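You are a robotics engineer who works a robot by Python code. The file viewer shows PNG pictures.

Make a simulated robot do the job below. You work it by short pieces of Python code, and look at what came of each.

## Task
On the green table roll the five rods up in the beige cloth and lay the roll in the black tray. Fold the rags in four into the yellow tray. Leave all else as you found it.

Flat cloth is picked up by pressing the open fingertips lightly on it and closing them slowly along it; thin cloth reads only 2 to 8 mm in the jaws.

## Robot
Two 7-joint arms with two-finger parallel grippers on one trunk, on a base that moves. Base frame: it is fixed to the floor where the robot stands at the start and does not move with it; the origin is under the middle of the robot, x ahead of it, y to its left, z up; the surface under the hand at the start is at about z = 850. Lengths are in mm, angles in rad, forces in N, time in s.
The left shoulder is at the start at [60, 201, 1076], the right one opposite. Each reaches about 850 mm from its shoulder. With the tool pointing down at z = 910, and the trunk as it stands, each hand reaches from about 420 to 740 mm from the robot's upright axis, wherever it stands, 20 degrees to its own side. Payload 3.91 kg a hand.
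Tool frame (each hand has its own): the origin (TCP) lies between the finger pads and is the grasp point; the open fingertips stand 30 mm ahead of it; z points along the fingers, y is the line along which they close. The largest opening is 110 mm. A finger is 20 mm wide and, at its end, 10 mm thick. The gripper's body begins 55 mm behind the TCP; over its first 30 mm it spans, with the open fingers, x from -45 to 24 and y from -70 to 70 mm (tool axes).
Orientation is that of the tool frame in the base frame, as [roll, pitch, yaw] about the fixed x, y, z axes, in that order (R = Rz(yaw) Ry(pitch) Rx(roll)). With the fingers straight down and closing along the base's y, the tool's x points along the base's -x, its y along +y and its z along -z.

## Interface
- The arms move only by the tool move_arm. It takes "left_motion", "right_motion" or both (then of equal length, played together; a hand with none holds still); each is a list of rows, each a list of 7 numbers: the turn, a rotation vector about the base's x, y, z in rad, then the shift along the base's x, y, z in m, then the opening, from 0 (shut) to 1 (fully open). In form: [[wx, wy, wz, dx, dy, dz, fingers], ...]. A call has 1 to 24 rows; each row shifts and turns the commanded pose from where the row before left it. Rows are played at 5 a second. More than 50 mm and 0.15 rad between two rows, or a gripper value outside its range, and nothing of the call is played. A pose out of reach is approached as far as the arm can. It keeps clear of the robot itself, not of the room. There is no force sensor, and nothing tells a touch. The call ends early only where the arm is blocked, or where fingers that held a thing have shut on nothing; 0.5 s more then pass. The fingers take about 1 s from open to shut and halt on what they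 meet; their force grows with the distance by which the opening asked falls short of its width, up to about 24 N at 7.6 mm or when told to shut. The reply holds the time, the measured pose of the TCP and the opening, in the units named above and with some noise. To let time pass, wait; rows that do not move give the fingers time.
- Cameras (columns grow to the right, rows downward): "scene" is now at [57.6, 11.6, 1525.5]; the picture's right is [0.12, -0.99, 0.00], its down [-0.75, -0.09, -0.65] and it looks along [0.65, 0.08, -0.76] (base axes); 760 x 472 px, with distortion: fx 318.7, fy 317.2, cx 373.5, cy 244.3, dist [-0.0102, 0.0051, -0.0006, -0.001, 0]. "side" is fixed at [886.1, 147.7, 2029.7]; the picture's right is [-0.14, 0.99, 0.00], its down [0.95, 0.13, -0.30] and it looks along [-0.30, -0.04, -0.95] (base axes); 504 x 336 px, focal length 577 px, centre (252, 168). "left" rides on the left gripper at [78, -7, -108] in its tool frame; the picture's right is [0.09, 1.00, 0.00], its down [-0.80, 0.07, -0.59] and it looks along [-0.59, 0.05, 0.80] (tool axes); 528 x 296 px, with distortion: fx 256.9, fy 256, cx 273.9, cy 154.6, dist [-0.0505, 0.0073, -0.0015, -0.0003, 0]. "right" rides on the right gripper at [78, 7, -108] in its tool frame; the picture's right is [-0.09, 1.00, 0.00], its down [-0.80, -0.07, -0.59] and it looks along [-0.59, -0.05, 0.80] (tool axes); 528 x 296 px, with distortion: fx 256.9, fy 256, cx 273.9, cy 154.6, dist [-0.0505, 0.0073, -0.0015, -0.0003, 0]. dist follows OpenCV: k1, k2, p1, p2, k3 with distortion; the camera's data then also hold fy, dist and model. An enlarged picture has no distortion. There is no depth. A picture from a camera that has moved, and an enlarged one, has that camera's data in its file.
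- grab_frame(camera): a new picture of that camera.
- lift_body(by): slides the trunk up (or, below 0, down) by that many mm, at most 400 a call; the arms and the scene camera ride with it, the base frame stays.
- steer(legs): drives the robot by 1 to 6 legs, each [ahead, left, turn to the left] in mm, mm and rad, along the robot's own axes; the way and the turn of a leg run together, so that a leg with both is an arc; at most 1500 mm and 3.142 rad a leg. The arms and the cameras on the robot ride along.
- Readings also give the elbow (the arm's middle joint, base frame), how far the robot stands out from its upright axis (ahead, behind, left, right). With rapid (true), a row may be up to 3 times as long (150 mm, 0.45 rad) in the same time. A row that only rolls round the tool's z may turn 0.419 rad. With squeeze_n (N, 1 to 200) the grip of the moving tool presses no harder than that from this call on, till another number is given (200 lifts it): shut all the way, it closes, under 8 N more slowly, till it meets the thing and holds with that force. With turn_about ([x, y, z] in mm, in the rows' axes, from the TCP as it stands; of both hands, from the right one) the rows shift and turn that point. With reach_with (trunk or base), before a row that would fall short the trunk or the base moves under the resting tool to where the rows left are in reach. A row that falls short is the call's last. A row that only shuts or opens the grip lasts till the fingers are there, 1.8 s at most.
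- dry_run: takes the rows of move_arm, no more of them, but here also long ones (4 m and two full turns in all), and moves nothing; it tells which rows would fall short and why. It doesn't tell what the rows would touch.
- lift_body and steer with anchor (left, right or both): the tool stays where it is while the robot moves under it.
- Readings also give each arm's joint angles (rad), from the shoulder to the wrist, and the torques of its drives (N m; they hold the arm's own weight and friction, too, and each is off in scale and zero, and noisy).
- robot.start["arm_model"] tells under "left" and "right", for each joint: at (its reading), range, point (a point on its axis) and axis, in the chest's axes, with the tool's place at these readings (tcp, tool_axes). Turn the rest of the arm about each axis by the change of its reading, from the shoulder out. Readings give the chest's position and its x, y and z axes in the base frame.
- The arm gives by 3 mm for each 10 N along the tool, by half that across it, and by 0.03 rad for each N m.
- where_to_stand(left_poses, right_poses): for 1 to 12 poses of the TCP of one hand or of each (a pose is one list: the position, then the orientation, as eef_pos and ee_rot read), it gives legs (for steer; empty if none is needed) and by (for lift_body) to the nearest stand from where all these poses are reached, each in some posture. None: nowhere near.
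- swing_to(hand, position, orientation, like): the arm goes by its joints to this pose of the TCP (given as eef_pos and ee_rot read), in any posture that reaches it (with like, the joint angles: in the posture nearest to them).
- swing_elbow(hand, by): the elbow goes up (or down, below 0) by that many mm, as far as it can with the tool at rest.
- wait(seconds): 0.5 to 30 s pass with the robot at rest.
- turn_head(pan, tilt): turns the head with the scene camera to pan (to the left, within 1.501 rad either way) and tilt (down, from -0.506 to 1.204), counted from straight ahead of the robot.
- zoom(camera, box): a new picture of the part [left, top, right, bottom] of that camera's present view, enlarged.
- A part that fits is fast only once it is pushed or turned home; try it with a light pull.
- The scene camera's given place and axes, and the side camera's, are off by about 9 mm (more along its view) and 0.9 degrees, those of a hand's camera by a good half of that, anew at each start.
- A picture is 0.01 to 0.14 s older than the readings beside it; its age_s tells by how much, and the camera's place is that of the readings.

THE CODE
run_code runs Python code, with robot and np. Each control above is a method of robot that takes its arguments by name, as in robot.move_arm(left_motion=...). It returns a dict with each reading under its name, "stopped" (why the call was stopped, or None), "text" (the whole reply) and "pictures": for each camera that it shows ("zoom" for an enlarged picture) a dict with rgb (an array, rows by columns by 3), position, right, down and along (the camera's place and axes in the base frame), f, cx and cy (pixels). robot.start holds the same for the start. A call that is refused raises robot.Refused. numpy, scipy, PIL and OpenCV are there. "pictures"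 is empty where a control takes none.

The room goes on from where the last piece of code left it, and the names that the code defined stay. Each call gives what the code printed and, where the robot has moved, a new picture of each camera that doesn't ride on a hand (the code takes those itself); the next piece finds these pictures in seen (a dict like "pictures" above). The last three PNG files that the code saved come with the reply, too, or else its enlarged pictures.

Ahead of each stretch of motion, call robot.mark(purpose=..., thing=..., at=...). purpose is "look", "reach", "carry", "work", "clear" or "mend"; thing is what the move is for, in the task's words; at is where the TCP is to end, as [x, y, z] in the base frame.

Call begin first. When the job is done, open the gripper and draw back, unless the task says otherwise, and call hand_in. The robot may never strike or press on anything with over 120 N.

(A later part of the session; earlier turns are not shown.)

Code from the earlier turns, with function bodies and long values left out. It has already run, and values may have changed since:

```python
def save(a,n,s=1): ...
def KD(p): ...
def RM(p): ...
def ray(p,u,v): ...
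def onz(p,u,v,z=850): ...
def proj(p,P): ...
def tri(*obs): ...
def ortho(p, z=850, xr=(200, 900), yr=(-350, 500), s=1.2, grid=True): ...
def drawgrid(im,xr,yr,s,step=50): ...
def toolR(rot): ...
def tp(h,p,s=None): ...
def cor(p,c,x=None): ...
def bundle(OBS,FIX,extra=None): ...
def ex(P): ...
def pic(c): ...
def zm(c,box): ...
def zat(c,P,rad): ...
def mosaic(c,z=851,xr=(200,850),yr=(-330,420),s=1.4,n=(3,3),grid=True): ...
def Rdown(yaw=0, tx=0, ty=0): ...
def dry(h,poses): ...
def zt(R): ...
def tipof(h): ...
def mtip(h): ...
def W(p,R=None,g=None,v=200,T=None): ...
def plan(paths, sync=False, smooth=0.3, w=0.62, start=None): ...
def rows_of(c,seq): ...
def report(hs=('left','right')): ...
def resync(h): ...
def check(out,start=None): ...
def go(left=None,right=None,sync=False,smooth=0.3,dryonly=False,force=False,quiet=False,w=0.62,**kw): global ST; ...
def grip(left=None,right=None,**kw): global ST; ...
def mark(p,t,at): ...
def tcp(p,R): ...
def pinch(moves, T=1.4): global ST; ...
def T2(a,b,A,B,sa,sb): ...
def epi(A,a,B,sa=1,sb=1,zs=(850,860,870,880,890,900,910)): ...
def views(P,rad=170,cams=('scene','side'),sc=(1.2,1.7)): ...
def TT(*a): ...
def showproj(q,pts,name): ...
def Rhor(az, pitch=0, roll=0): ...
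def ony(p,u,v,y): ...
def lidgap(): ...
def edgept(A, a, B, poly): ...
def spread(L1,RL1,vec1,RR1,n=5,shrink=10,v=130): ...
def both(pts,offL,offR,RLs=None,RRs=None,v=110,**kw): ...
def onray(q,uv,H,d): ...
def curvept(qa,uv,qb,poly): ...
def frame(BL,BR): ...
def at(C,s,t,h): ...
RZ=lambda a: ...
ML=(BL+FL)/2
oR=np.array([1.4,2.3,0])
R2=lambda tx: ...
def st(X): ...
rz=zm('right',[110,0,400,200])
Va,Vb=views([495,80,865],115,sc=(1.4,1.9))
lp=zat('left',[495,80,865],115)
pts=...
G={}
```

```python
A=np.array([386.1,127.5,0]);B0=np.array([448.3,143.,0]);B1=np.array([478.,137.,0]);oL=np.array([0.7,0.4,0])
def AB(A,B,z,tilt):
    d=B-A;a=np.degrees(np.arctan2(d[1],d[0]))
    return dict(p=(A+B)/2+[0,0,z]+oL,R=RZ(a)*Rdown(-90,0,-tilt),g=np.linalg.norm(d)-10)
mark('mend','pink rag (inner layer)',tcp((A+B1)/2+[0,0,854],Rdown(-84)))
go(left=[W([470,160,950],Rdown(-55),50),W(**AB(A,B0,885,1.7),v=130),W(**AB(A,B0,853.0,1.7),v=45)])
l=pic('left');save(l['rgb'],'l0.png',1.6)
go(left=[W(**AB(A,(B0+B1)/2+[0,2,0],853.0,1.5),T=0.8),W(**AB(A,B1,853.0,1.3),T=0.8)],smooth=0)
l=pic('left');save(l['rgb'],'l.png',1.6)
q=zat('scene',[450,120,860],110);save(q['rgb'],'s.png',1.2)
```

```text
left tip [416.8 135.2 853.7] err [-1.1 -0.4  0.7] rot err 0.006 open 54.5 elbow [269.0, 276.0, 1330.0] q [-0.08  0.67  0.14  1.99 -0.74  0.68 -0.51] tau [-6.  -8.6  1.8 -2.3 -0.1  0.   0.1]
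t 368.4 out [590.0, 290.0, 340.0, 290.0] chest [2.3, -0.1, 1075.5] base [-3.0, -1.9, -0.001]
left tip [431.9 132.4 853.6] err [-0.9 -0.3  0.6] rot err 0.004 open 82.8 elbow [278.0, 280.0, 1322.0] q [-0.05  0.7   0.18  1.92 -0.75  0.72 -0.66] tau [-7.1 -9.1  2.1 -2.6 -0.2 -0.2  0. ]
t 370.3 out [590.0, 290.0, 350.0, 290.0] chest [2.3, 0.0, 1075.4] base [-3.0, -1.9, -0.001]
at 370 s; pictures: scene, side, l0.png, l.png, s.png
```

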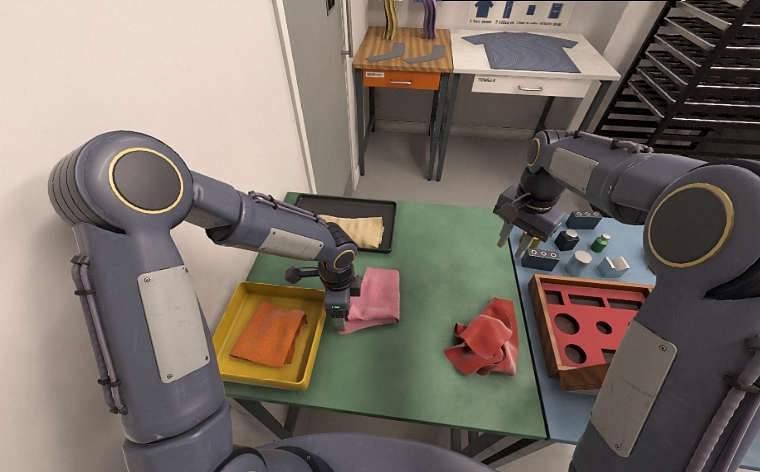

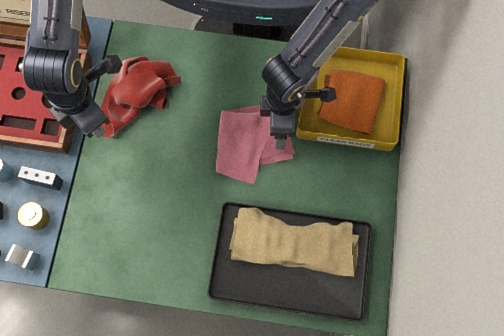

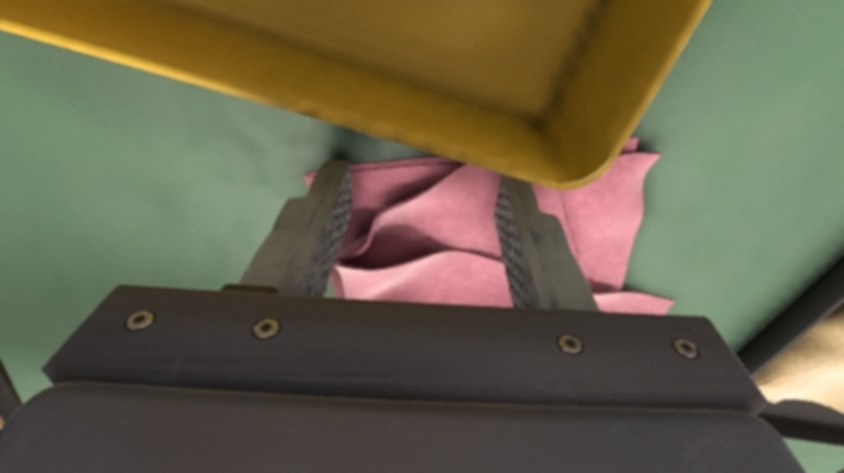

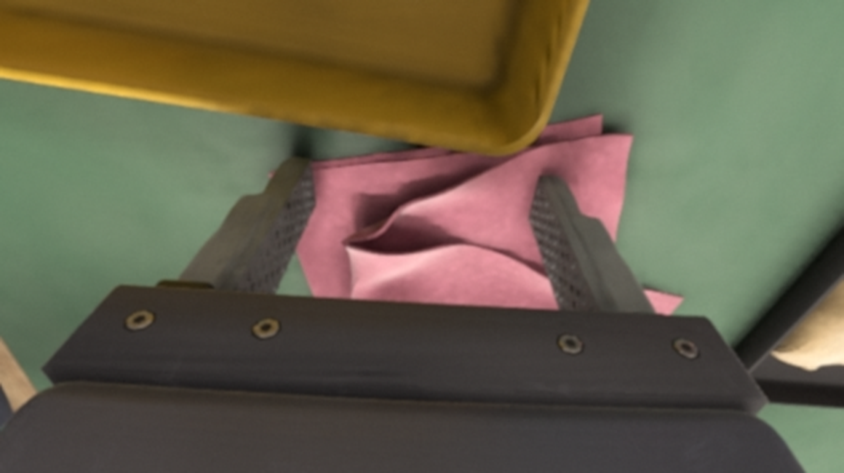

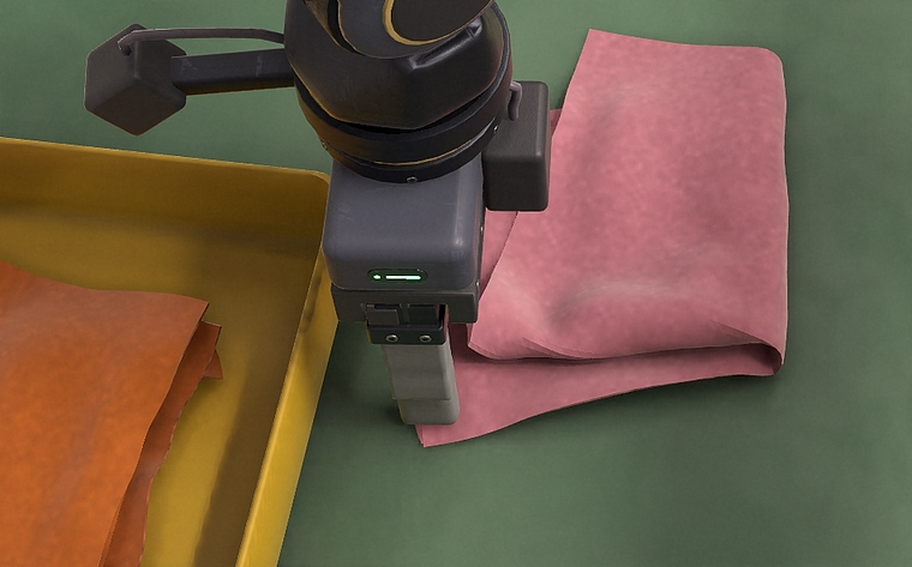

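```python
mark('mend','pink rag (outer corner)',tcp([555,78,850],Rdown(-100)))
go(left=[W(mtip('left')+oL+[2,0,32],None,None,v=80),W([548,78,905],Rdown(-100,0,3),40,v=150)])
Va,Vb=views([495,80,865],115,sc=(1.4,1.9))
lp=pic('left');lp['s']=2;save(lp['rgb'],'l.png',2)
```

```text
left tip [547.8  76.4 905. ] err [-0.2 -1.6  0. ] rot err 0.004 open 40.0 elbow [333.0, 250.0, 1270.0] q [-0.08  0.94  0.35  1.3  -0.65  1.18 -1.1 ] tau [ -9.1 -13.    2.7  -3.5  -0.1  -0.    0.1]
t 372.3 out [610.0, 290.0, 330.0, 290.0] chest [2.8, -0.2, 1076.6] base [-3.0, -1.9, -0.001]
at 372 s; pictures: scene, side, v_scene.png, v_side.png, l.png
```

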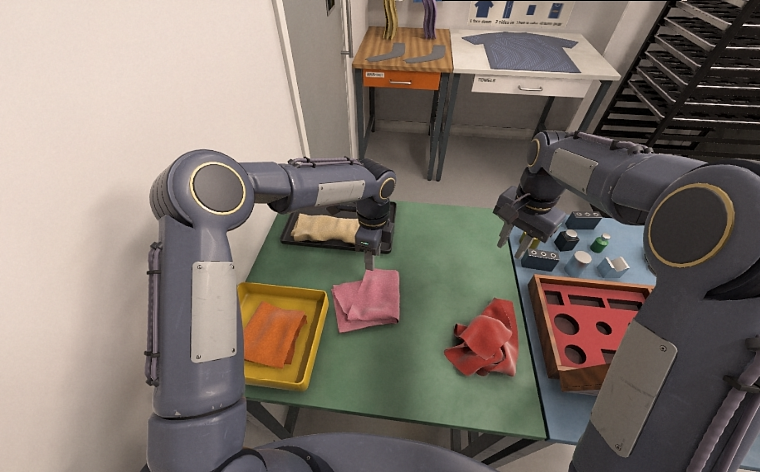

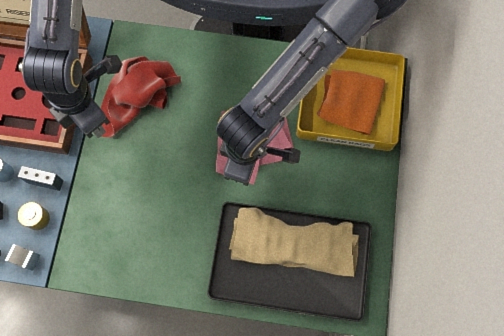

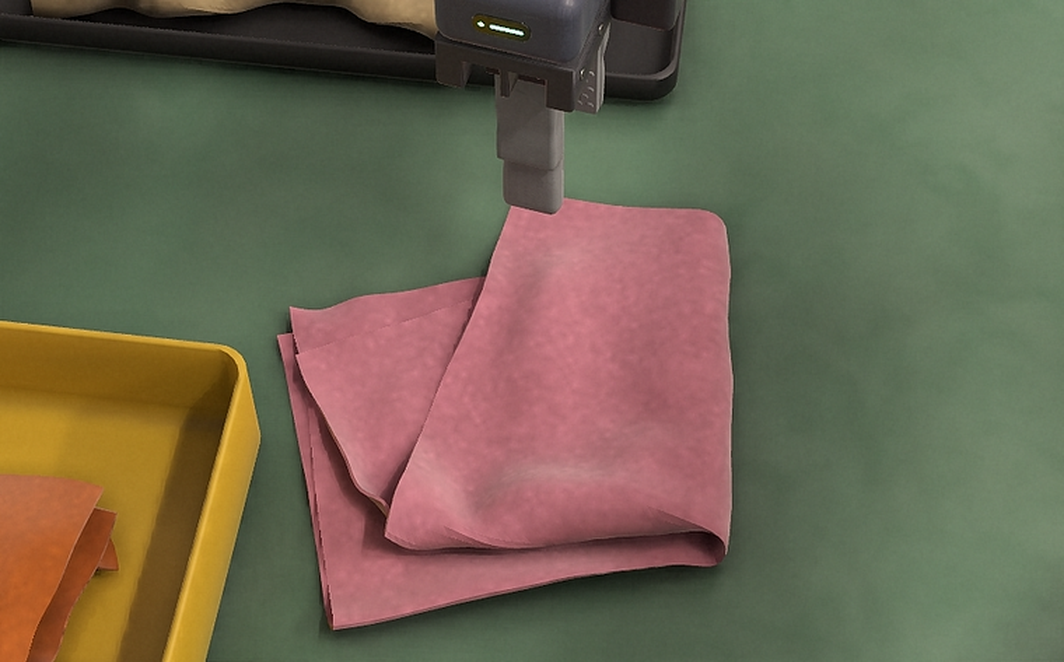

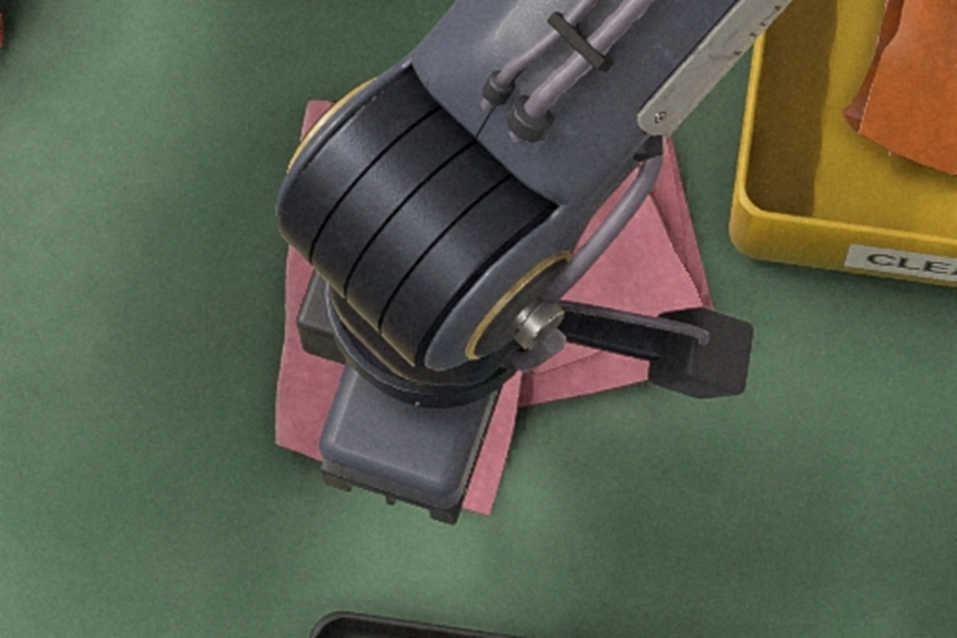

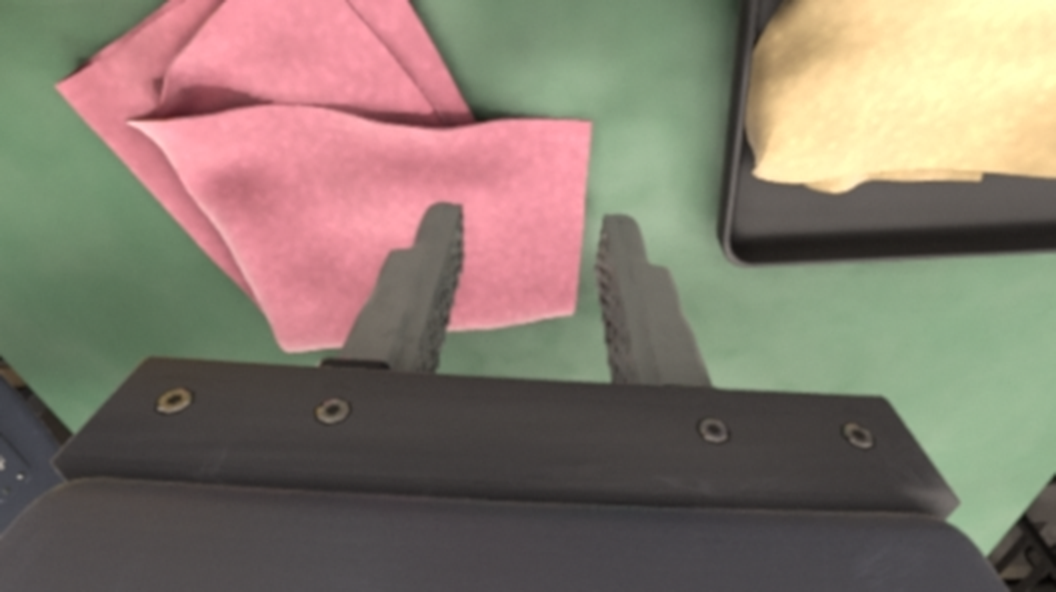

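```python
Co=TT((lp,(591,122)),(Vb,(490,514)))
x2=TT((lp,(472,122)),(Va,(486,277)),(Vb,(520,407)))
for k,(a,b) in {'FL':((333,629),(57,87)),'flap':((386,535),(128,122)),'O':((727,560),(287,351)),'far':((722,215),(574,314))}.items(): G[k]=TT((Va,a),(lp,b))
for k,a,z in [('BL1',(277,336),856),('BL2',(290,307),858),('Ci',(296,354),859)]: G[k]=onz(Va,a[0]/1.4,a[1]/1.4,z);print(k,G[k])
print(onz(lp,410/2,0,854),onz(lp,585/2,100,853),onz(lp,530/2,59,853))
for k in ['FL','flap','far','BL1','BL2','Ci']:
    d=G[k]-G['O'];print(k,round(np.degrees(np.arctan2(d[1],d[0]))),round(np.hypot(d[0],d[1])))
d=Co-G['O'];print('Co',round(np.degrees(np.arctan2(d[1],d[0]))),round(np.hypot(d[0],d[1])))
```

```text
[565.5  94.7 852.2] [1.1 1.1]
[522.9  99.9 856. ] [1.9 1.4 1.3]
[373.3 127.1 862. ] [1.8 1.8]
[403.9 114.6 872.3] [1.6 1.6]
[414.1   1.  864.2] [1.4 1.4]
[554.8  15.8 864.9] [0.8 0.8]
BL1 [486.463 173.553 856.   ]
BL2 [498.308 171.032 858.   ]
Ci [477.843 164.249 859.   ]
[508.332 137.888 854.   ] [561.177  63.813 853.   ] [542.935  97.034 853.   ]
FL 108 133
flap 95 114
far 6 141
BL1 67 187
BL2 64 190
Ci 69 175
Co 32 178
at 372 s; pictures: none, as the robot has not moved
```

```python
def dirv(a): return np.array([np.cos(np.radians(a)),np.sin(np.radians(a)),0.])
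Pc=np.array([Co[0],Co[1],0])-11*dirv(-8)-14*dirv(82)+[0.5,1,0]
Rc=RZ(-8)*Rdown(0,-2.8)
go(left=[W(Pc+[0,0,872],Rc,36,v=100),W(Pc+[0,0,849.0],Rc,36,v=40)])
l=zat('left',mtip('left'),50);save(l['rgb'],'l0.png',1.4)
pinch({'left':[0,0,0]},T=1.8)
l=zat('left',mtip('left'),50);save(l['rgb'],'l.png',1.4)
q=zat('scene',[500,80,860],110);save(q['rgb'],'s.png',1.2)
```

```text
left tip [552.2  82.5 851.5] err [-0.9 -0.8  2.5] rot err 0.004 open 36.1 elbow [333.0, 211.0, 1276.0] q [-0.22  0.97 -0.01  1.37 -0.36  0.9   0.3 ] tau [-8.1 -9.5  1.2 -2.8  0.  -0.3  0.1]
t 376.2 out [610.0, 290.0, 290.0, 290.0] chest [2.1, -0.3, 1076.8] base [-3.0, -1.9, -0.001]
open 2.5 30.4 None
at 380 s; pictures: scene, side, l0.png, l.png, s.png
```

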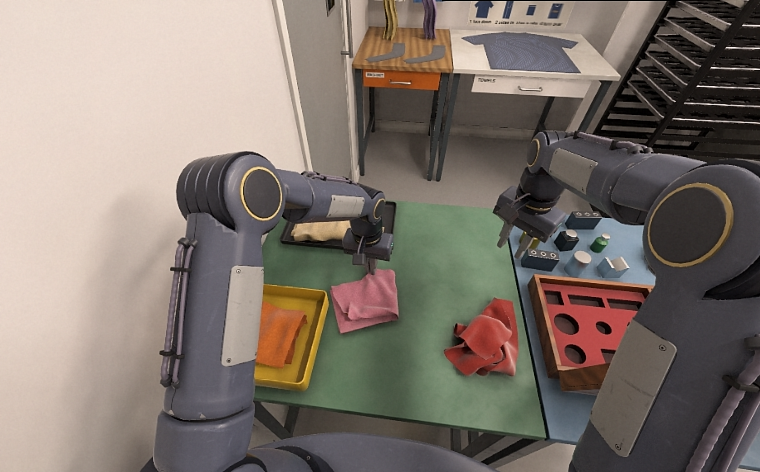

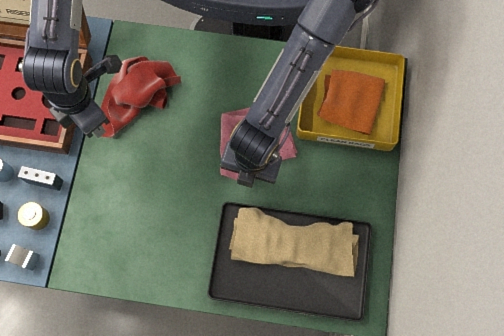

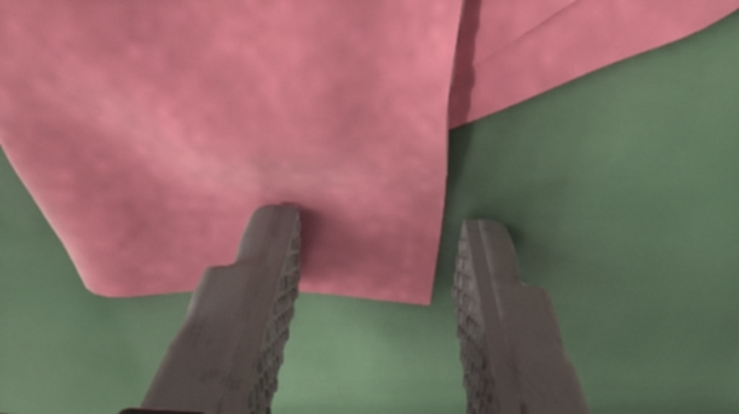

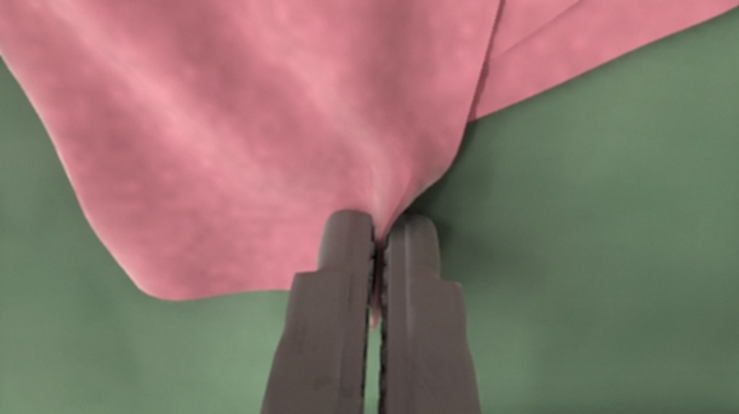

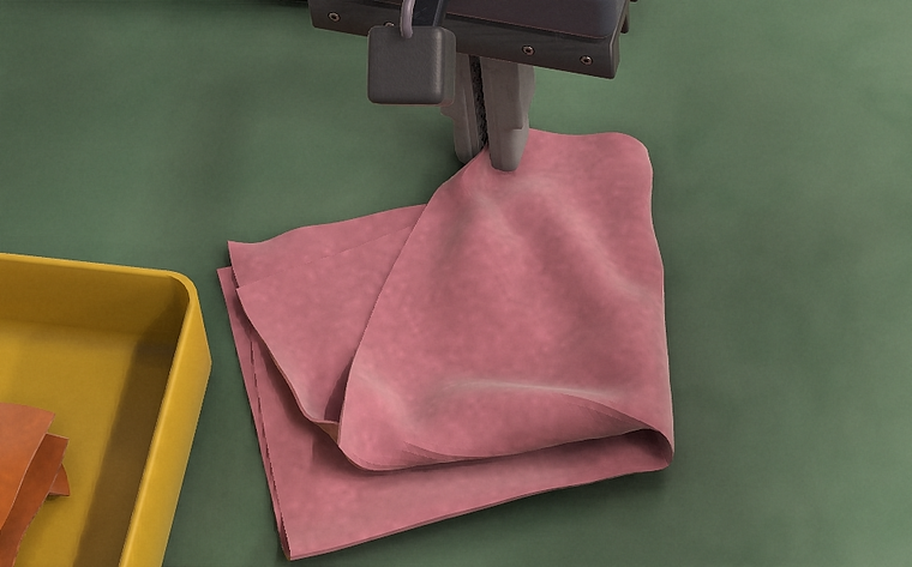

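```python
O=np.array([414.,1.,0])
def pol(a,r,z): return O+r*dirv(a)+[0,0,z]+oL
go(left=[W(pol(32,157,875),RZ(-6)*Rdown(0,-2),v=60),W(pol(42,150,903),Rdown(4),v=80),W(pol(55,149,903),Rdown(16),v=70),W(pol(62,151,885),Rdown(22),v=60)])
Va,Vb=views([470,80,865],115,sc=(1.4,1.9))
lp=pic('left');lp['s']=2;save(lp['rgb'],'l.png',2)
```

```text
left tip [485.4 133.5 884.6] err [-0.2 -1.2 -0.4] rot err 0.004 open 2.3 elbow [275.0, 225.0, 1335.0] q [-0.3   0.73 -0.17  1.7  -0.32  0.81  0.79] tau [ -6.6 -10.5   1.3  -3.6   0.    0.    0. ]
t 382.8 out [590.0, 290.0, 290.0, 290.0] chest [2.5, -0.2, 1075.7] base [-3.0, -1.9, -0.001]
at 383 s; pictures: scene, side, v_scene.png, v_side.png, l.png
```

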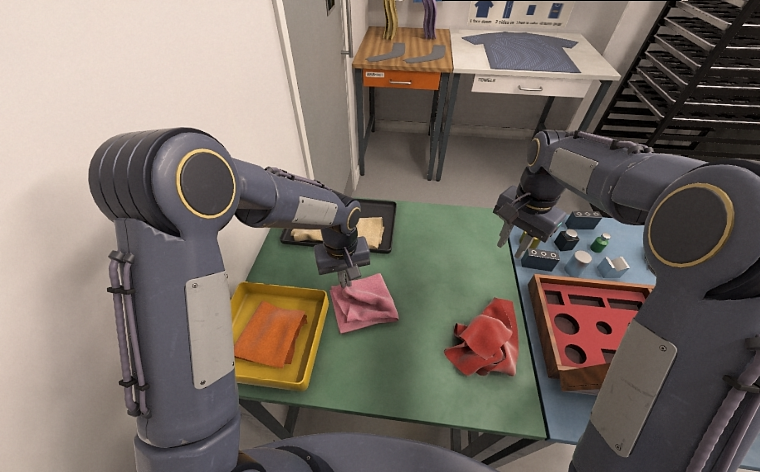

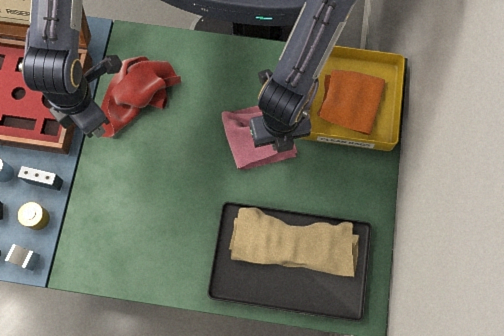

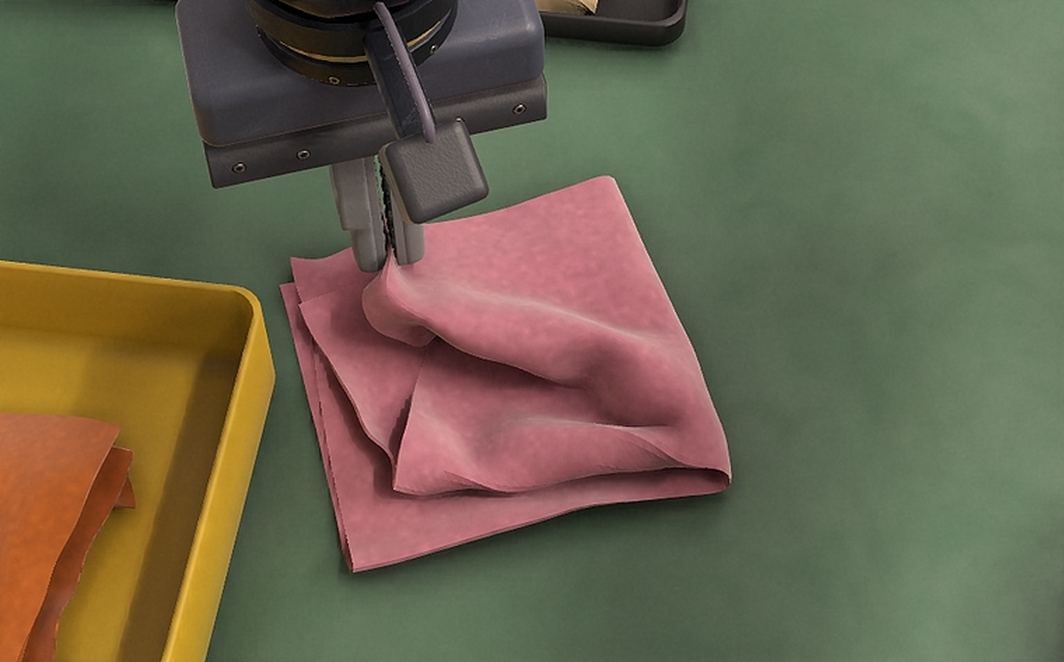

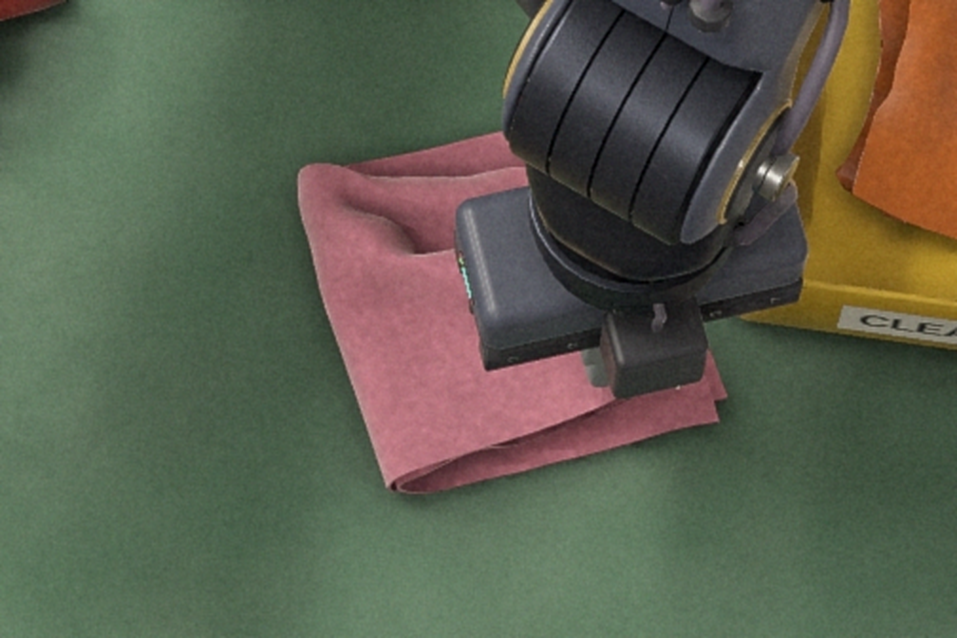

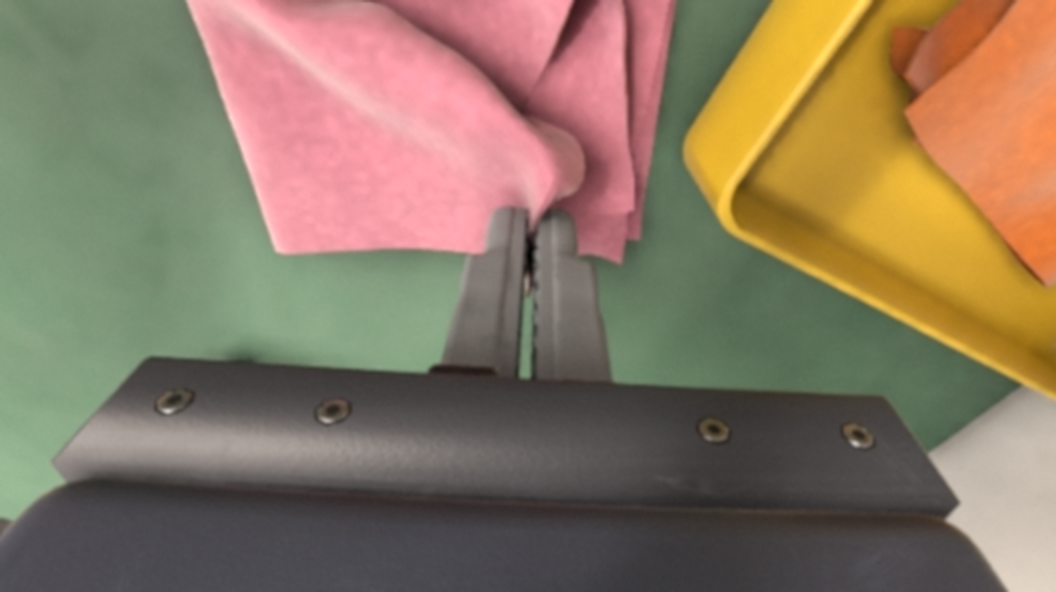

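```python
BL1=TT((Va,(280,286)),(Vb,(725,399)),(lp,(641,239)));BL2=TT((Va,(290,258)),(Vb,(718,422)),(lp,(622,262)));Ci=TT((Va,(300,303)),(lp,(634,210)))
Ct=(BL1+BL2+Ci)/3;Ct[2]=0
T0=Ct-10*dirv(21)-31*dirv(111)+oL;print(T0)
go(left=[W(T0+[0,0,866],Rdown(21),v=40),W(T0+12*dirv(111)+[0,0,866],Rdown(21),36,T=1.0),W(T0+10*dirv(111)+[-6,0,900],Rdown(10),40,v=90)])
Va,Vb=views([470,80,865],115,sc=(1.4,1.9))
lp=pic('left');lp['s']=2;save(lp['rgb'],'l.png',2)
```

```text
[483.4 176.7 854.2] [0.7 0.4 0.4]
[494.  174.9 857. ] [0.9 0.1 0.9]
[472.5 165.9 861.2] [0.8 0.8]
[485.783 140.371   0.   ]
left tip [475.9 149.  899.9] err [-0.3 -0.7 -0.1] rot err 0.003 open 40.0 elbow [261.0, 244.0, 1344.0] q [-0.25  0.66 -0.12  1.73 -0.37  0.84  0.59] tau [-7.  -9.7  1.5 -3.8  0.1  0.   0.1]
t 385.6 out [590.0, 290.0, 300.0, 290.0] chest [2.5, -0.2, 1075.7] base [-3.0, -1.9, -0.001]
at 386 s; pictures: scene, side, v_scene.png, v_side.png, l.png
```

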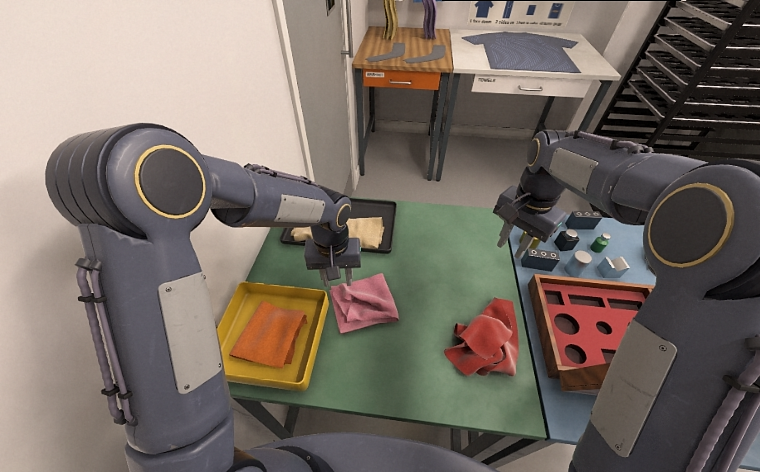

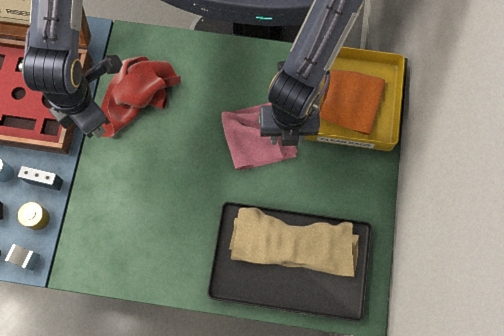

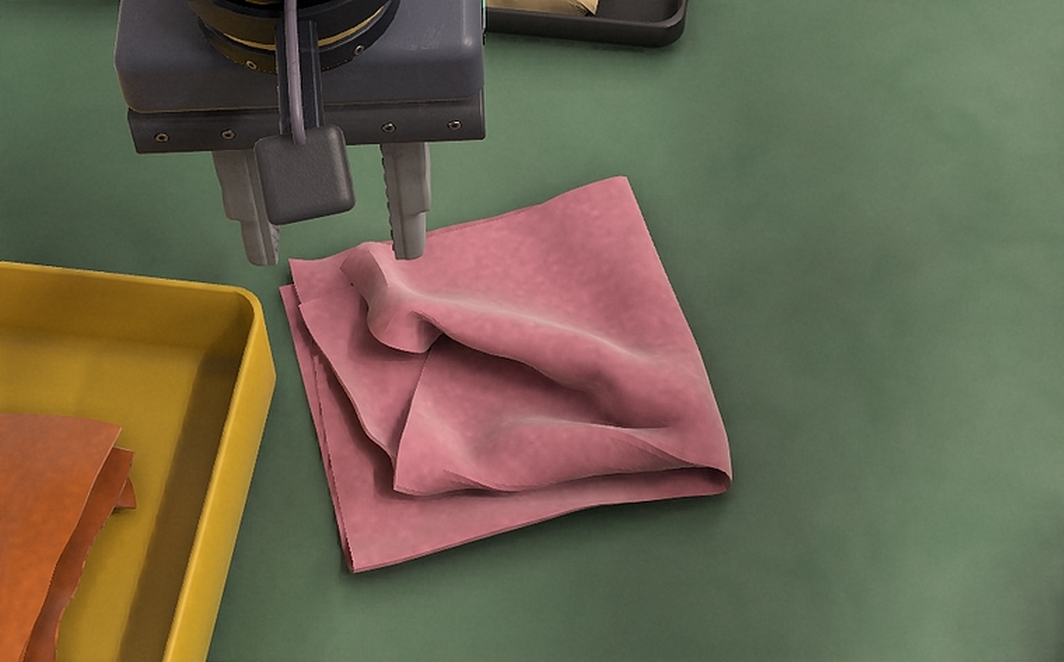

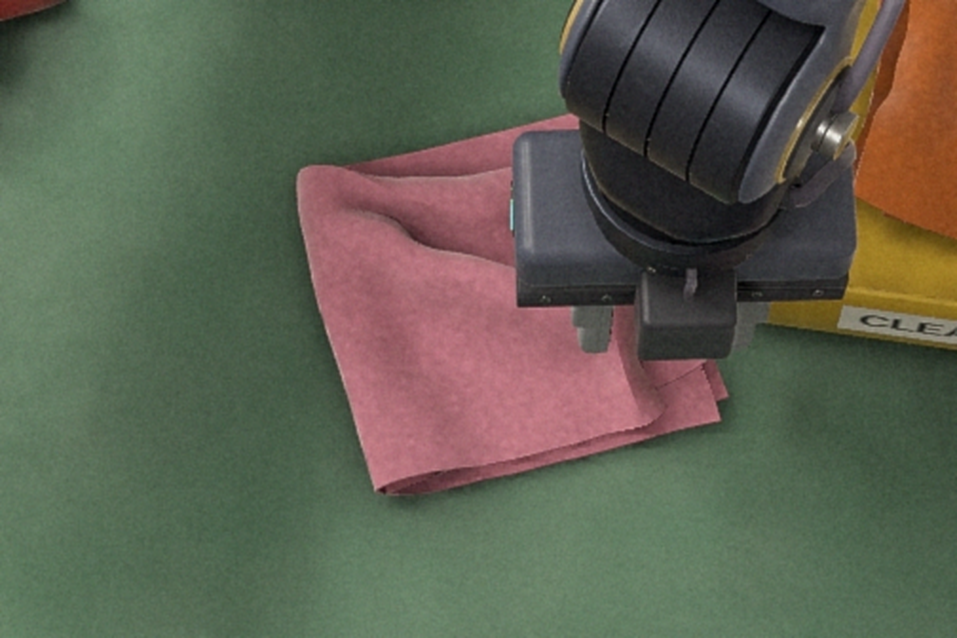

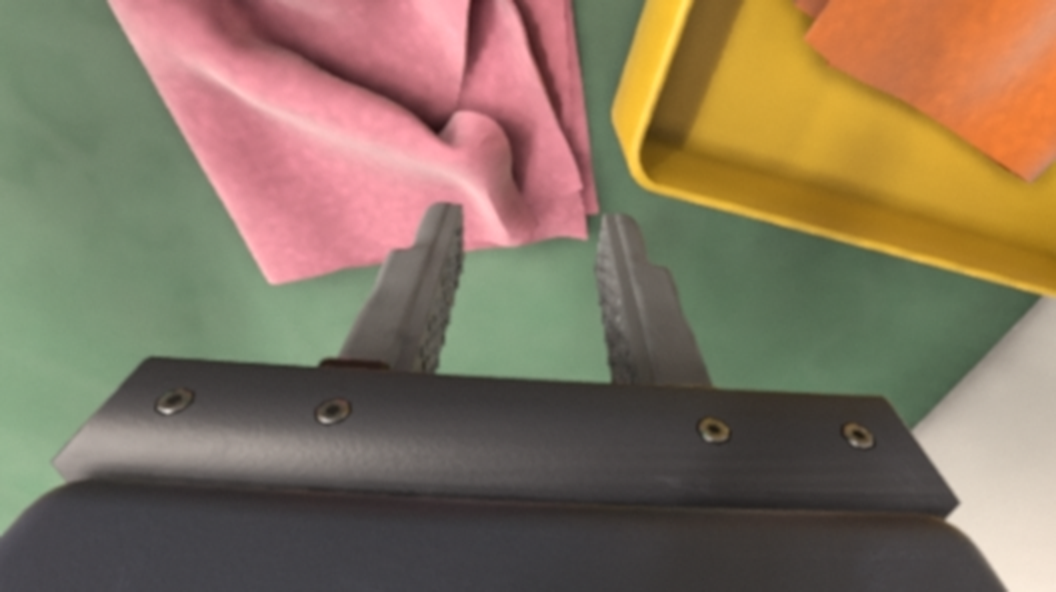

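```python
TT((Va,(437,335)),(lp,(440,135)));TT((Va,(412,352)),(lp,(470,112)));TT((Va,(342,268)),(Vb,(662,412)))
for nm,uv,z in [('crest near',(520,365),872),('crest near',(600,392),870),('crest far',(500,295),864),('crest far',(600,325),862),('flap corner',(394,489),872),('flap fold',(520,488),868),('outer edge',(412,405),862),('FL',(353,571),862),('O',(730,485),864),('far',(626,178),862),('B?',(450,420),862),('A?',(490,255),858)]:
    print(nm,onz(Va,uv[0]/1.4,uv[1]/1.4,z).round(0))
```

```text
[464.7 113.7 863.9] [0.4 0.4]
[454.9 121.7 865.6] [0.5 0.5]
[493.  154.5 857. ] [1. 1.]
crest near [451.  81. 872.]
crest near [445.  52. 870.]
crest far [484.  94. 864.]
crest far [477.  56. 862.]
flap corner [398. 117. 872.]
flap fold [406.  75. 868.]
outer edge [436. 118. 862.]
FL [372. 126. 862.]
O [418.   4. 864.]
far [544.  54. 862.]
B? [432. 104. 862.]
A? [505. 101. 858.]
at 386 s; pictures: none, as the robot has not moved
```

```python
A=np.array([497.,92.,0]);B0=np.array([428.,101.,0]);B1=np.array([387.,95.,0])
mark('mend','pink rag (smooth the pleat)',tcp((A+B1)/2+[0,0,855],Rdown(-92)))
go(left=[W(**AB(B0,A,900,0),v=130),W(**AB(B0,A,855.0,0),v=50)])
l=pic('left');save(l['rgb'],'l0.png',1.6)
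go(left=[W(**AB((B0+B1)/2+[0,1.5,0],A,855.0,0),T=0.9),W(**AB(B1,A,855.0,0),T=0.9)],smooth=0)
l=pic('left');save(l['rgb'],'l.png',1.6)
q=zat('scene',[450,90,860],110);save(q['rgb'],'s.png',1.2)
```

```text
left tip [462.8  95.2 854.7] err [-0.4 -1.7 -0.3] rot err 0.004 open 60.0 elbow [304.0, 265.0, 1301.0] q [-0.07  0.81  0.25  1.76 -0.74  0.83 -0.87] tau [ -8.1 -10.8   2.4  -2.8   0.   -0.1   0.1]
t 390.3 out [590.0, 290.0, 340.0, 290.0] chest [2.5, -0.2, 1075.7] base [-3.0, -1.9, -0.001]
left tip [442.2  92.4 854.8] err [-0.5 -1.5 -0.2] rot err 0.005 open 99.6 elbow [295.0, 259.0, 1311.0] q [-0.11  0.78  0.22  1.84 -0.74  0.78 -0.73] tau [ -7.1 -10.    2.1  -2.2   0.2   0.1   0.1]
t 392.5 out [590.0, 290.0, 330.0, 290.0] chest [2.4, -0.3, 1075.7] base [-3.0, -1.9, -0.001]
at 393 s; pictures: scene, side, l0.png, l.png, s.png
```

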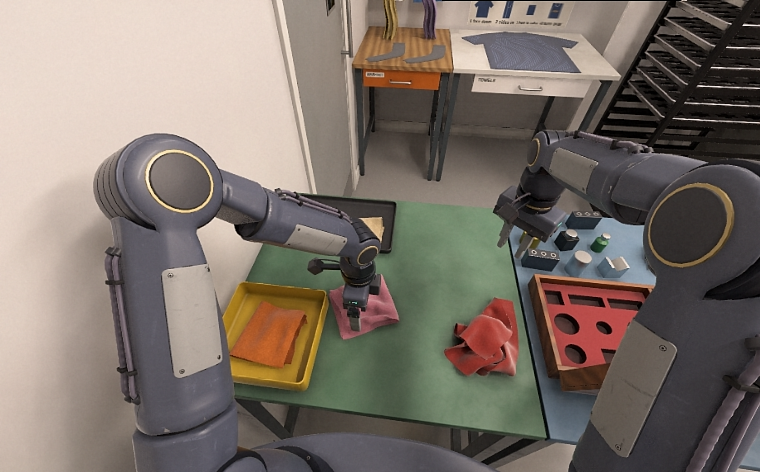

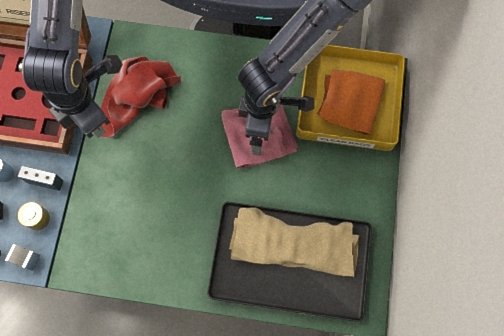

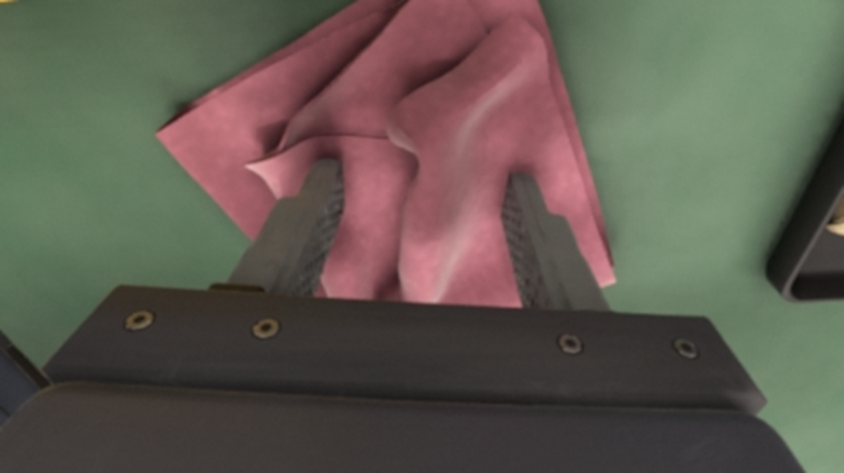

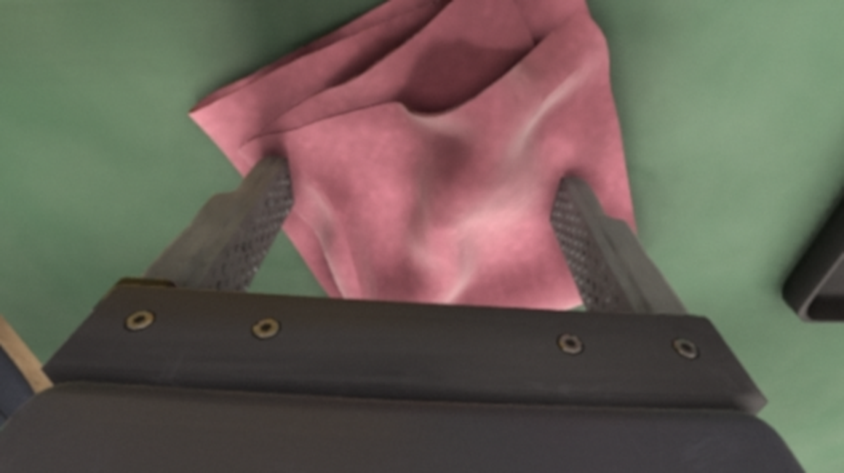

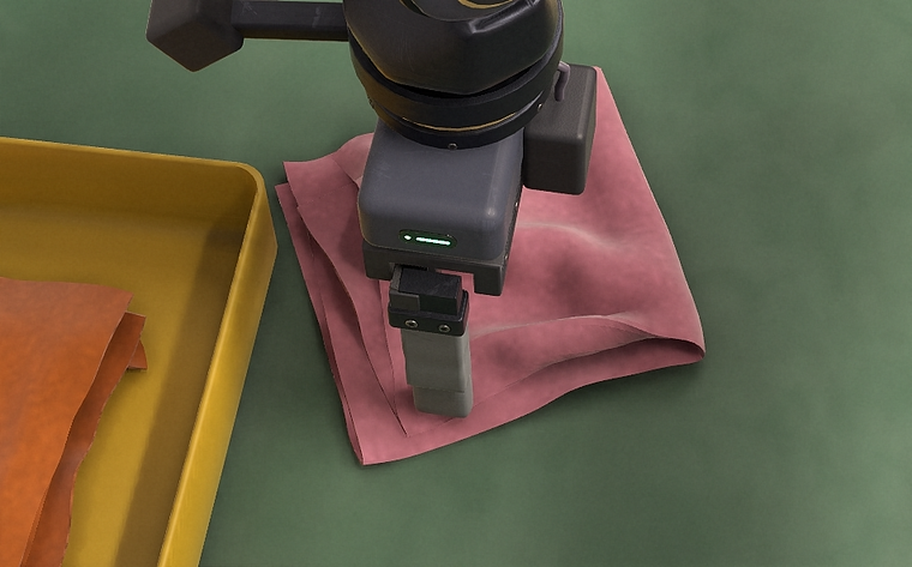

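```python
mark('reach','pink rag (folded side)',tcp([476,42,851],Rdown(21)))
go(left=[W([443,93,885],None,96,v=80),W([476,42,905],Rdown(21,4),46,v=150)])
Va,Vb=views([465,80,865],115,sc=(1.4,1.9))
lp=pic('left');lp['s']=2;save(lp['rgb'],'l.png',2)
```

```text
left tip [476.   40.9 904.5] err [-0.  -1.1 -0.5] rot err 0.005 open 46.0 elbow [272.0, 159.0, 1336.0] q [-0.55  0.82 -0.18  1.59 -0.32  0.93  1.  ] tau [ -7.  -11.1   1.2  -3.8  -0.1   0.   -0. ]
t 397.1 out [590.0, 290.0, 300.0, 290.0] chest [2.5, -0.6, 1076.0] base [-3.0, -1.9, -0.001]
at 397 s; pictures: scene, side, v_scene.png, v_side.png, l.png
```

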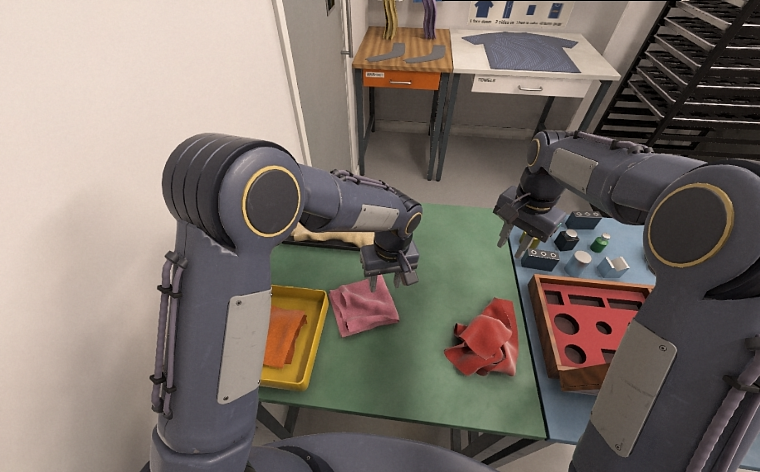

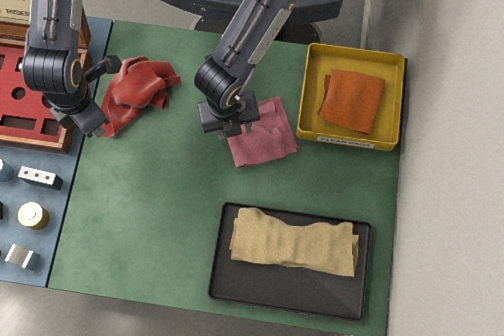

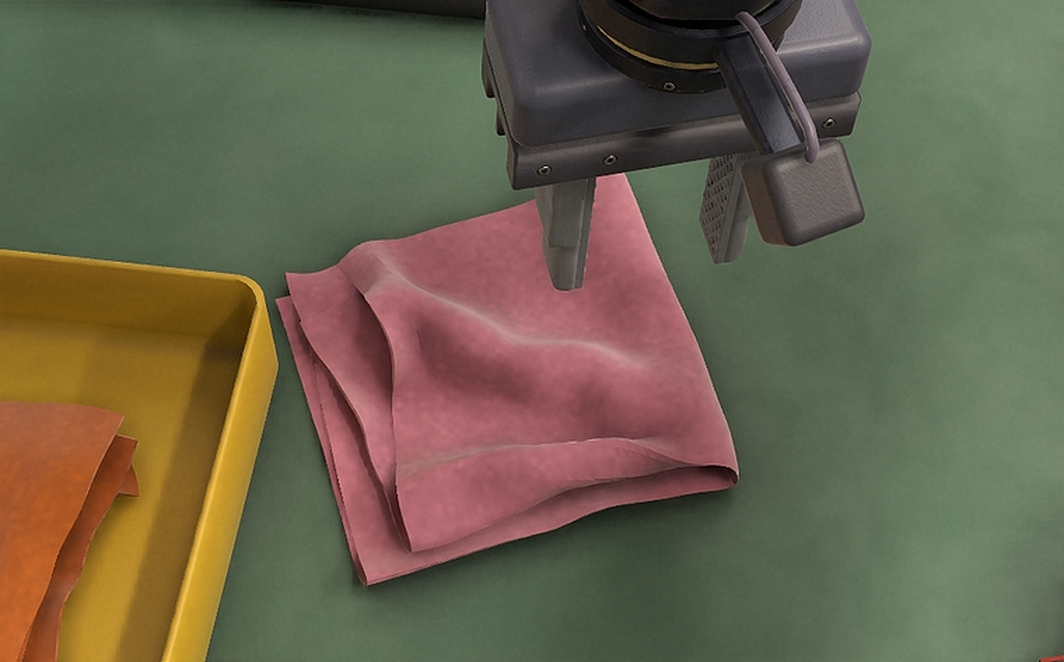

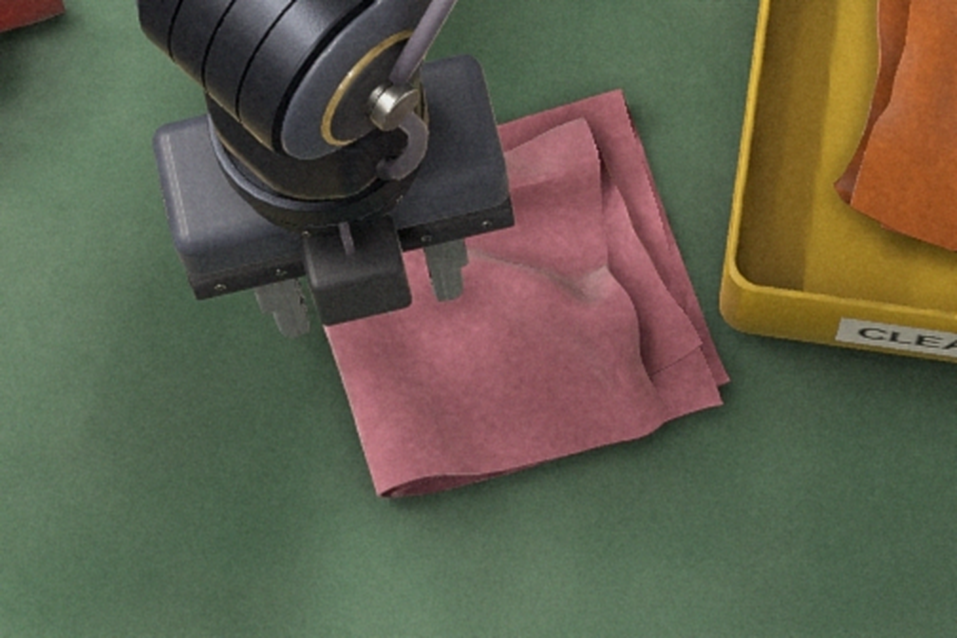

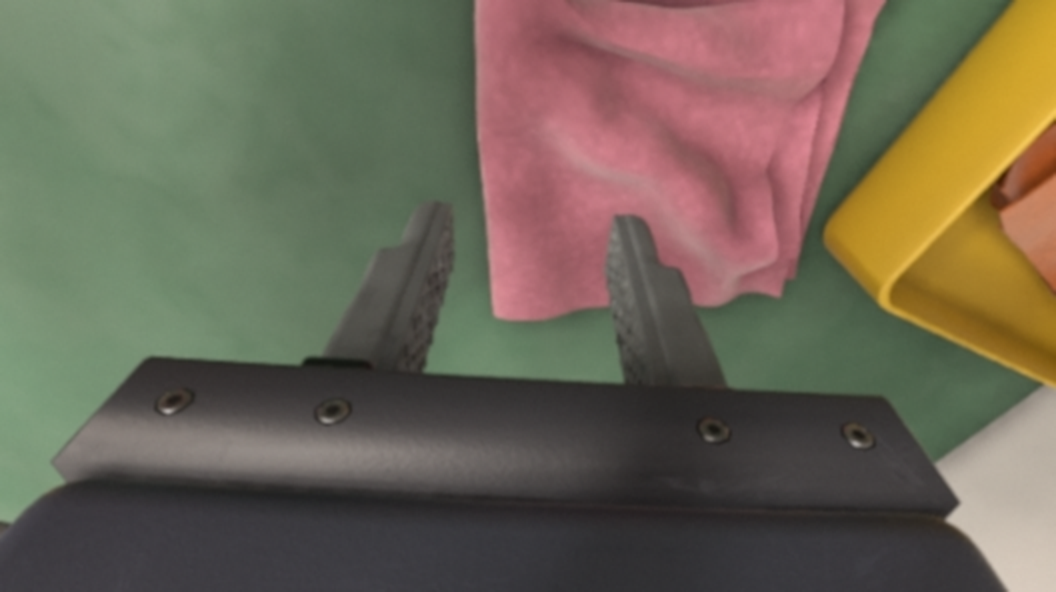

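```python
F1=TT((Va,(624,174)),(Vb,(378,495)),(lp,(493,318)));F0=onz(Va,738/1.4,478/1.4,862);print(F0)
for uv in [(476,40),(478,120),(486,220)]: print(onz(lp,uv[0]/2,uv[1]/2,860))
for nm,a,b in [('BL1',(276,298),(729,382)),('BL2',(285,272),(722,404)),('Ci',(300,322),(702,345)),('Co',(338,265),(655,398)),('FL',(365,585),(622,90)),('flap',(411,551),(584,118)),('bulge',(378,305),(612,275))]:
    print(nm,end=' ');TT((Va,a),(Vb,b))
```

```text
[539.   53.9 864.5] [1.  0.3 0.7]
[417.431   1.348 862.   ]
[440.763   7.023 860.   ]
[464.015  16.824 860.   ]
[498.74  33.68 860.  ]
BL1 [472.1 177.1 856.1] [0.2 0.2]
BL2 [482.1 175.6 858.8] [0.2 0.2]
Ci [460.5 164.9 860.5] [0.2 0.2]
Co [484.7 152.8 864. ] [2.8 2.8]
FL [362.5 120.7 862.8] [0.5 0.5]
flap [376.3 107.8 862.8] [0.5 0.5]
bulge [450.5 129.5 894.9] [1.9 1.9]
at 397 s; pictures: none, as the robot has not moved
```

```python
Fm=np.array([478.,25.5,0]);tt=dirv(113.4);Rf=RZ(23.4)*Rdown(0,7.5)
P=Fm+12*tt+[0.5,1,0]
go(left=[W(P+[0,0,875]-3*tt,Rf,38,v=90),W(P+[0,0,851.3],Rf,36,v=40)])
l=zat('left',mtip('left'),50);save(l['rgb'],'l0.png',1.4)
pinch({'left':tt*5+[0,0,0]},T=1.8);report(['left'])
l=zat('left',mtip('left'),50);save(l['rgb'],'l.png',1.4)
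q=zat('scene',[470,70,860],110);save(q['rgb'],'s.png',1.2)
```

```text
left tip [473.6  34.8 853.4] err [-0.1 -2.7  2.1] rot err 0.008 open 36.1 elbow [298.0, 132.0, 1306.0] q [-0.54  0.96 -0.2   1.55 -0.31  0.9   1.05] tau [ -4.9 -10.1   0.2  -2.5  -0.4   0.1  -0. ]
t 399.1 out [590.0, 290.0, 300.0, 290.0] chest [2.1, -0.7, 1076.0] base [-3.0, -1.9, -0.001]
open 10.6 30.4 None
left tip [471.6  40.5 852.9] err [-0.1 -1.7  1.6] rot err 0.007 open 10.6 elbow [296.0, 133.0, 1308.0] q [-0.55  0.96 -0.2   1.56 -0.32  0.89  1.06] tau [-6.2 -9.9  0.6 -2.8 -0.   0.1  0. ]
t 402.9 out [590.0, 290.0, 300.0, 290.0] chest [2.3, -0.6, 1076.0] base [-3.0, -1.9, -0.001]
at 403 s; pictures: scene, side, l0.png, l.png, s.png
```

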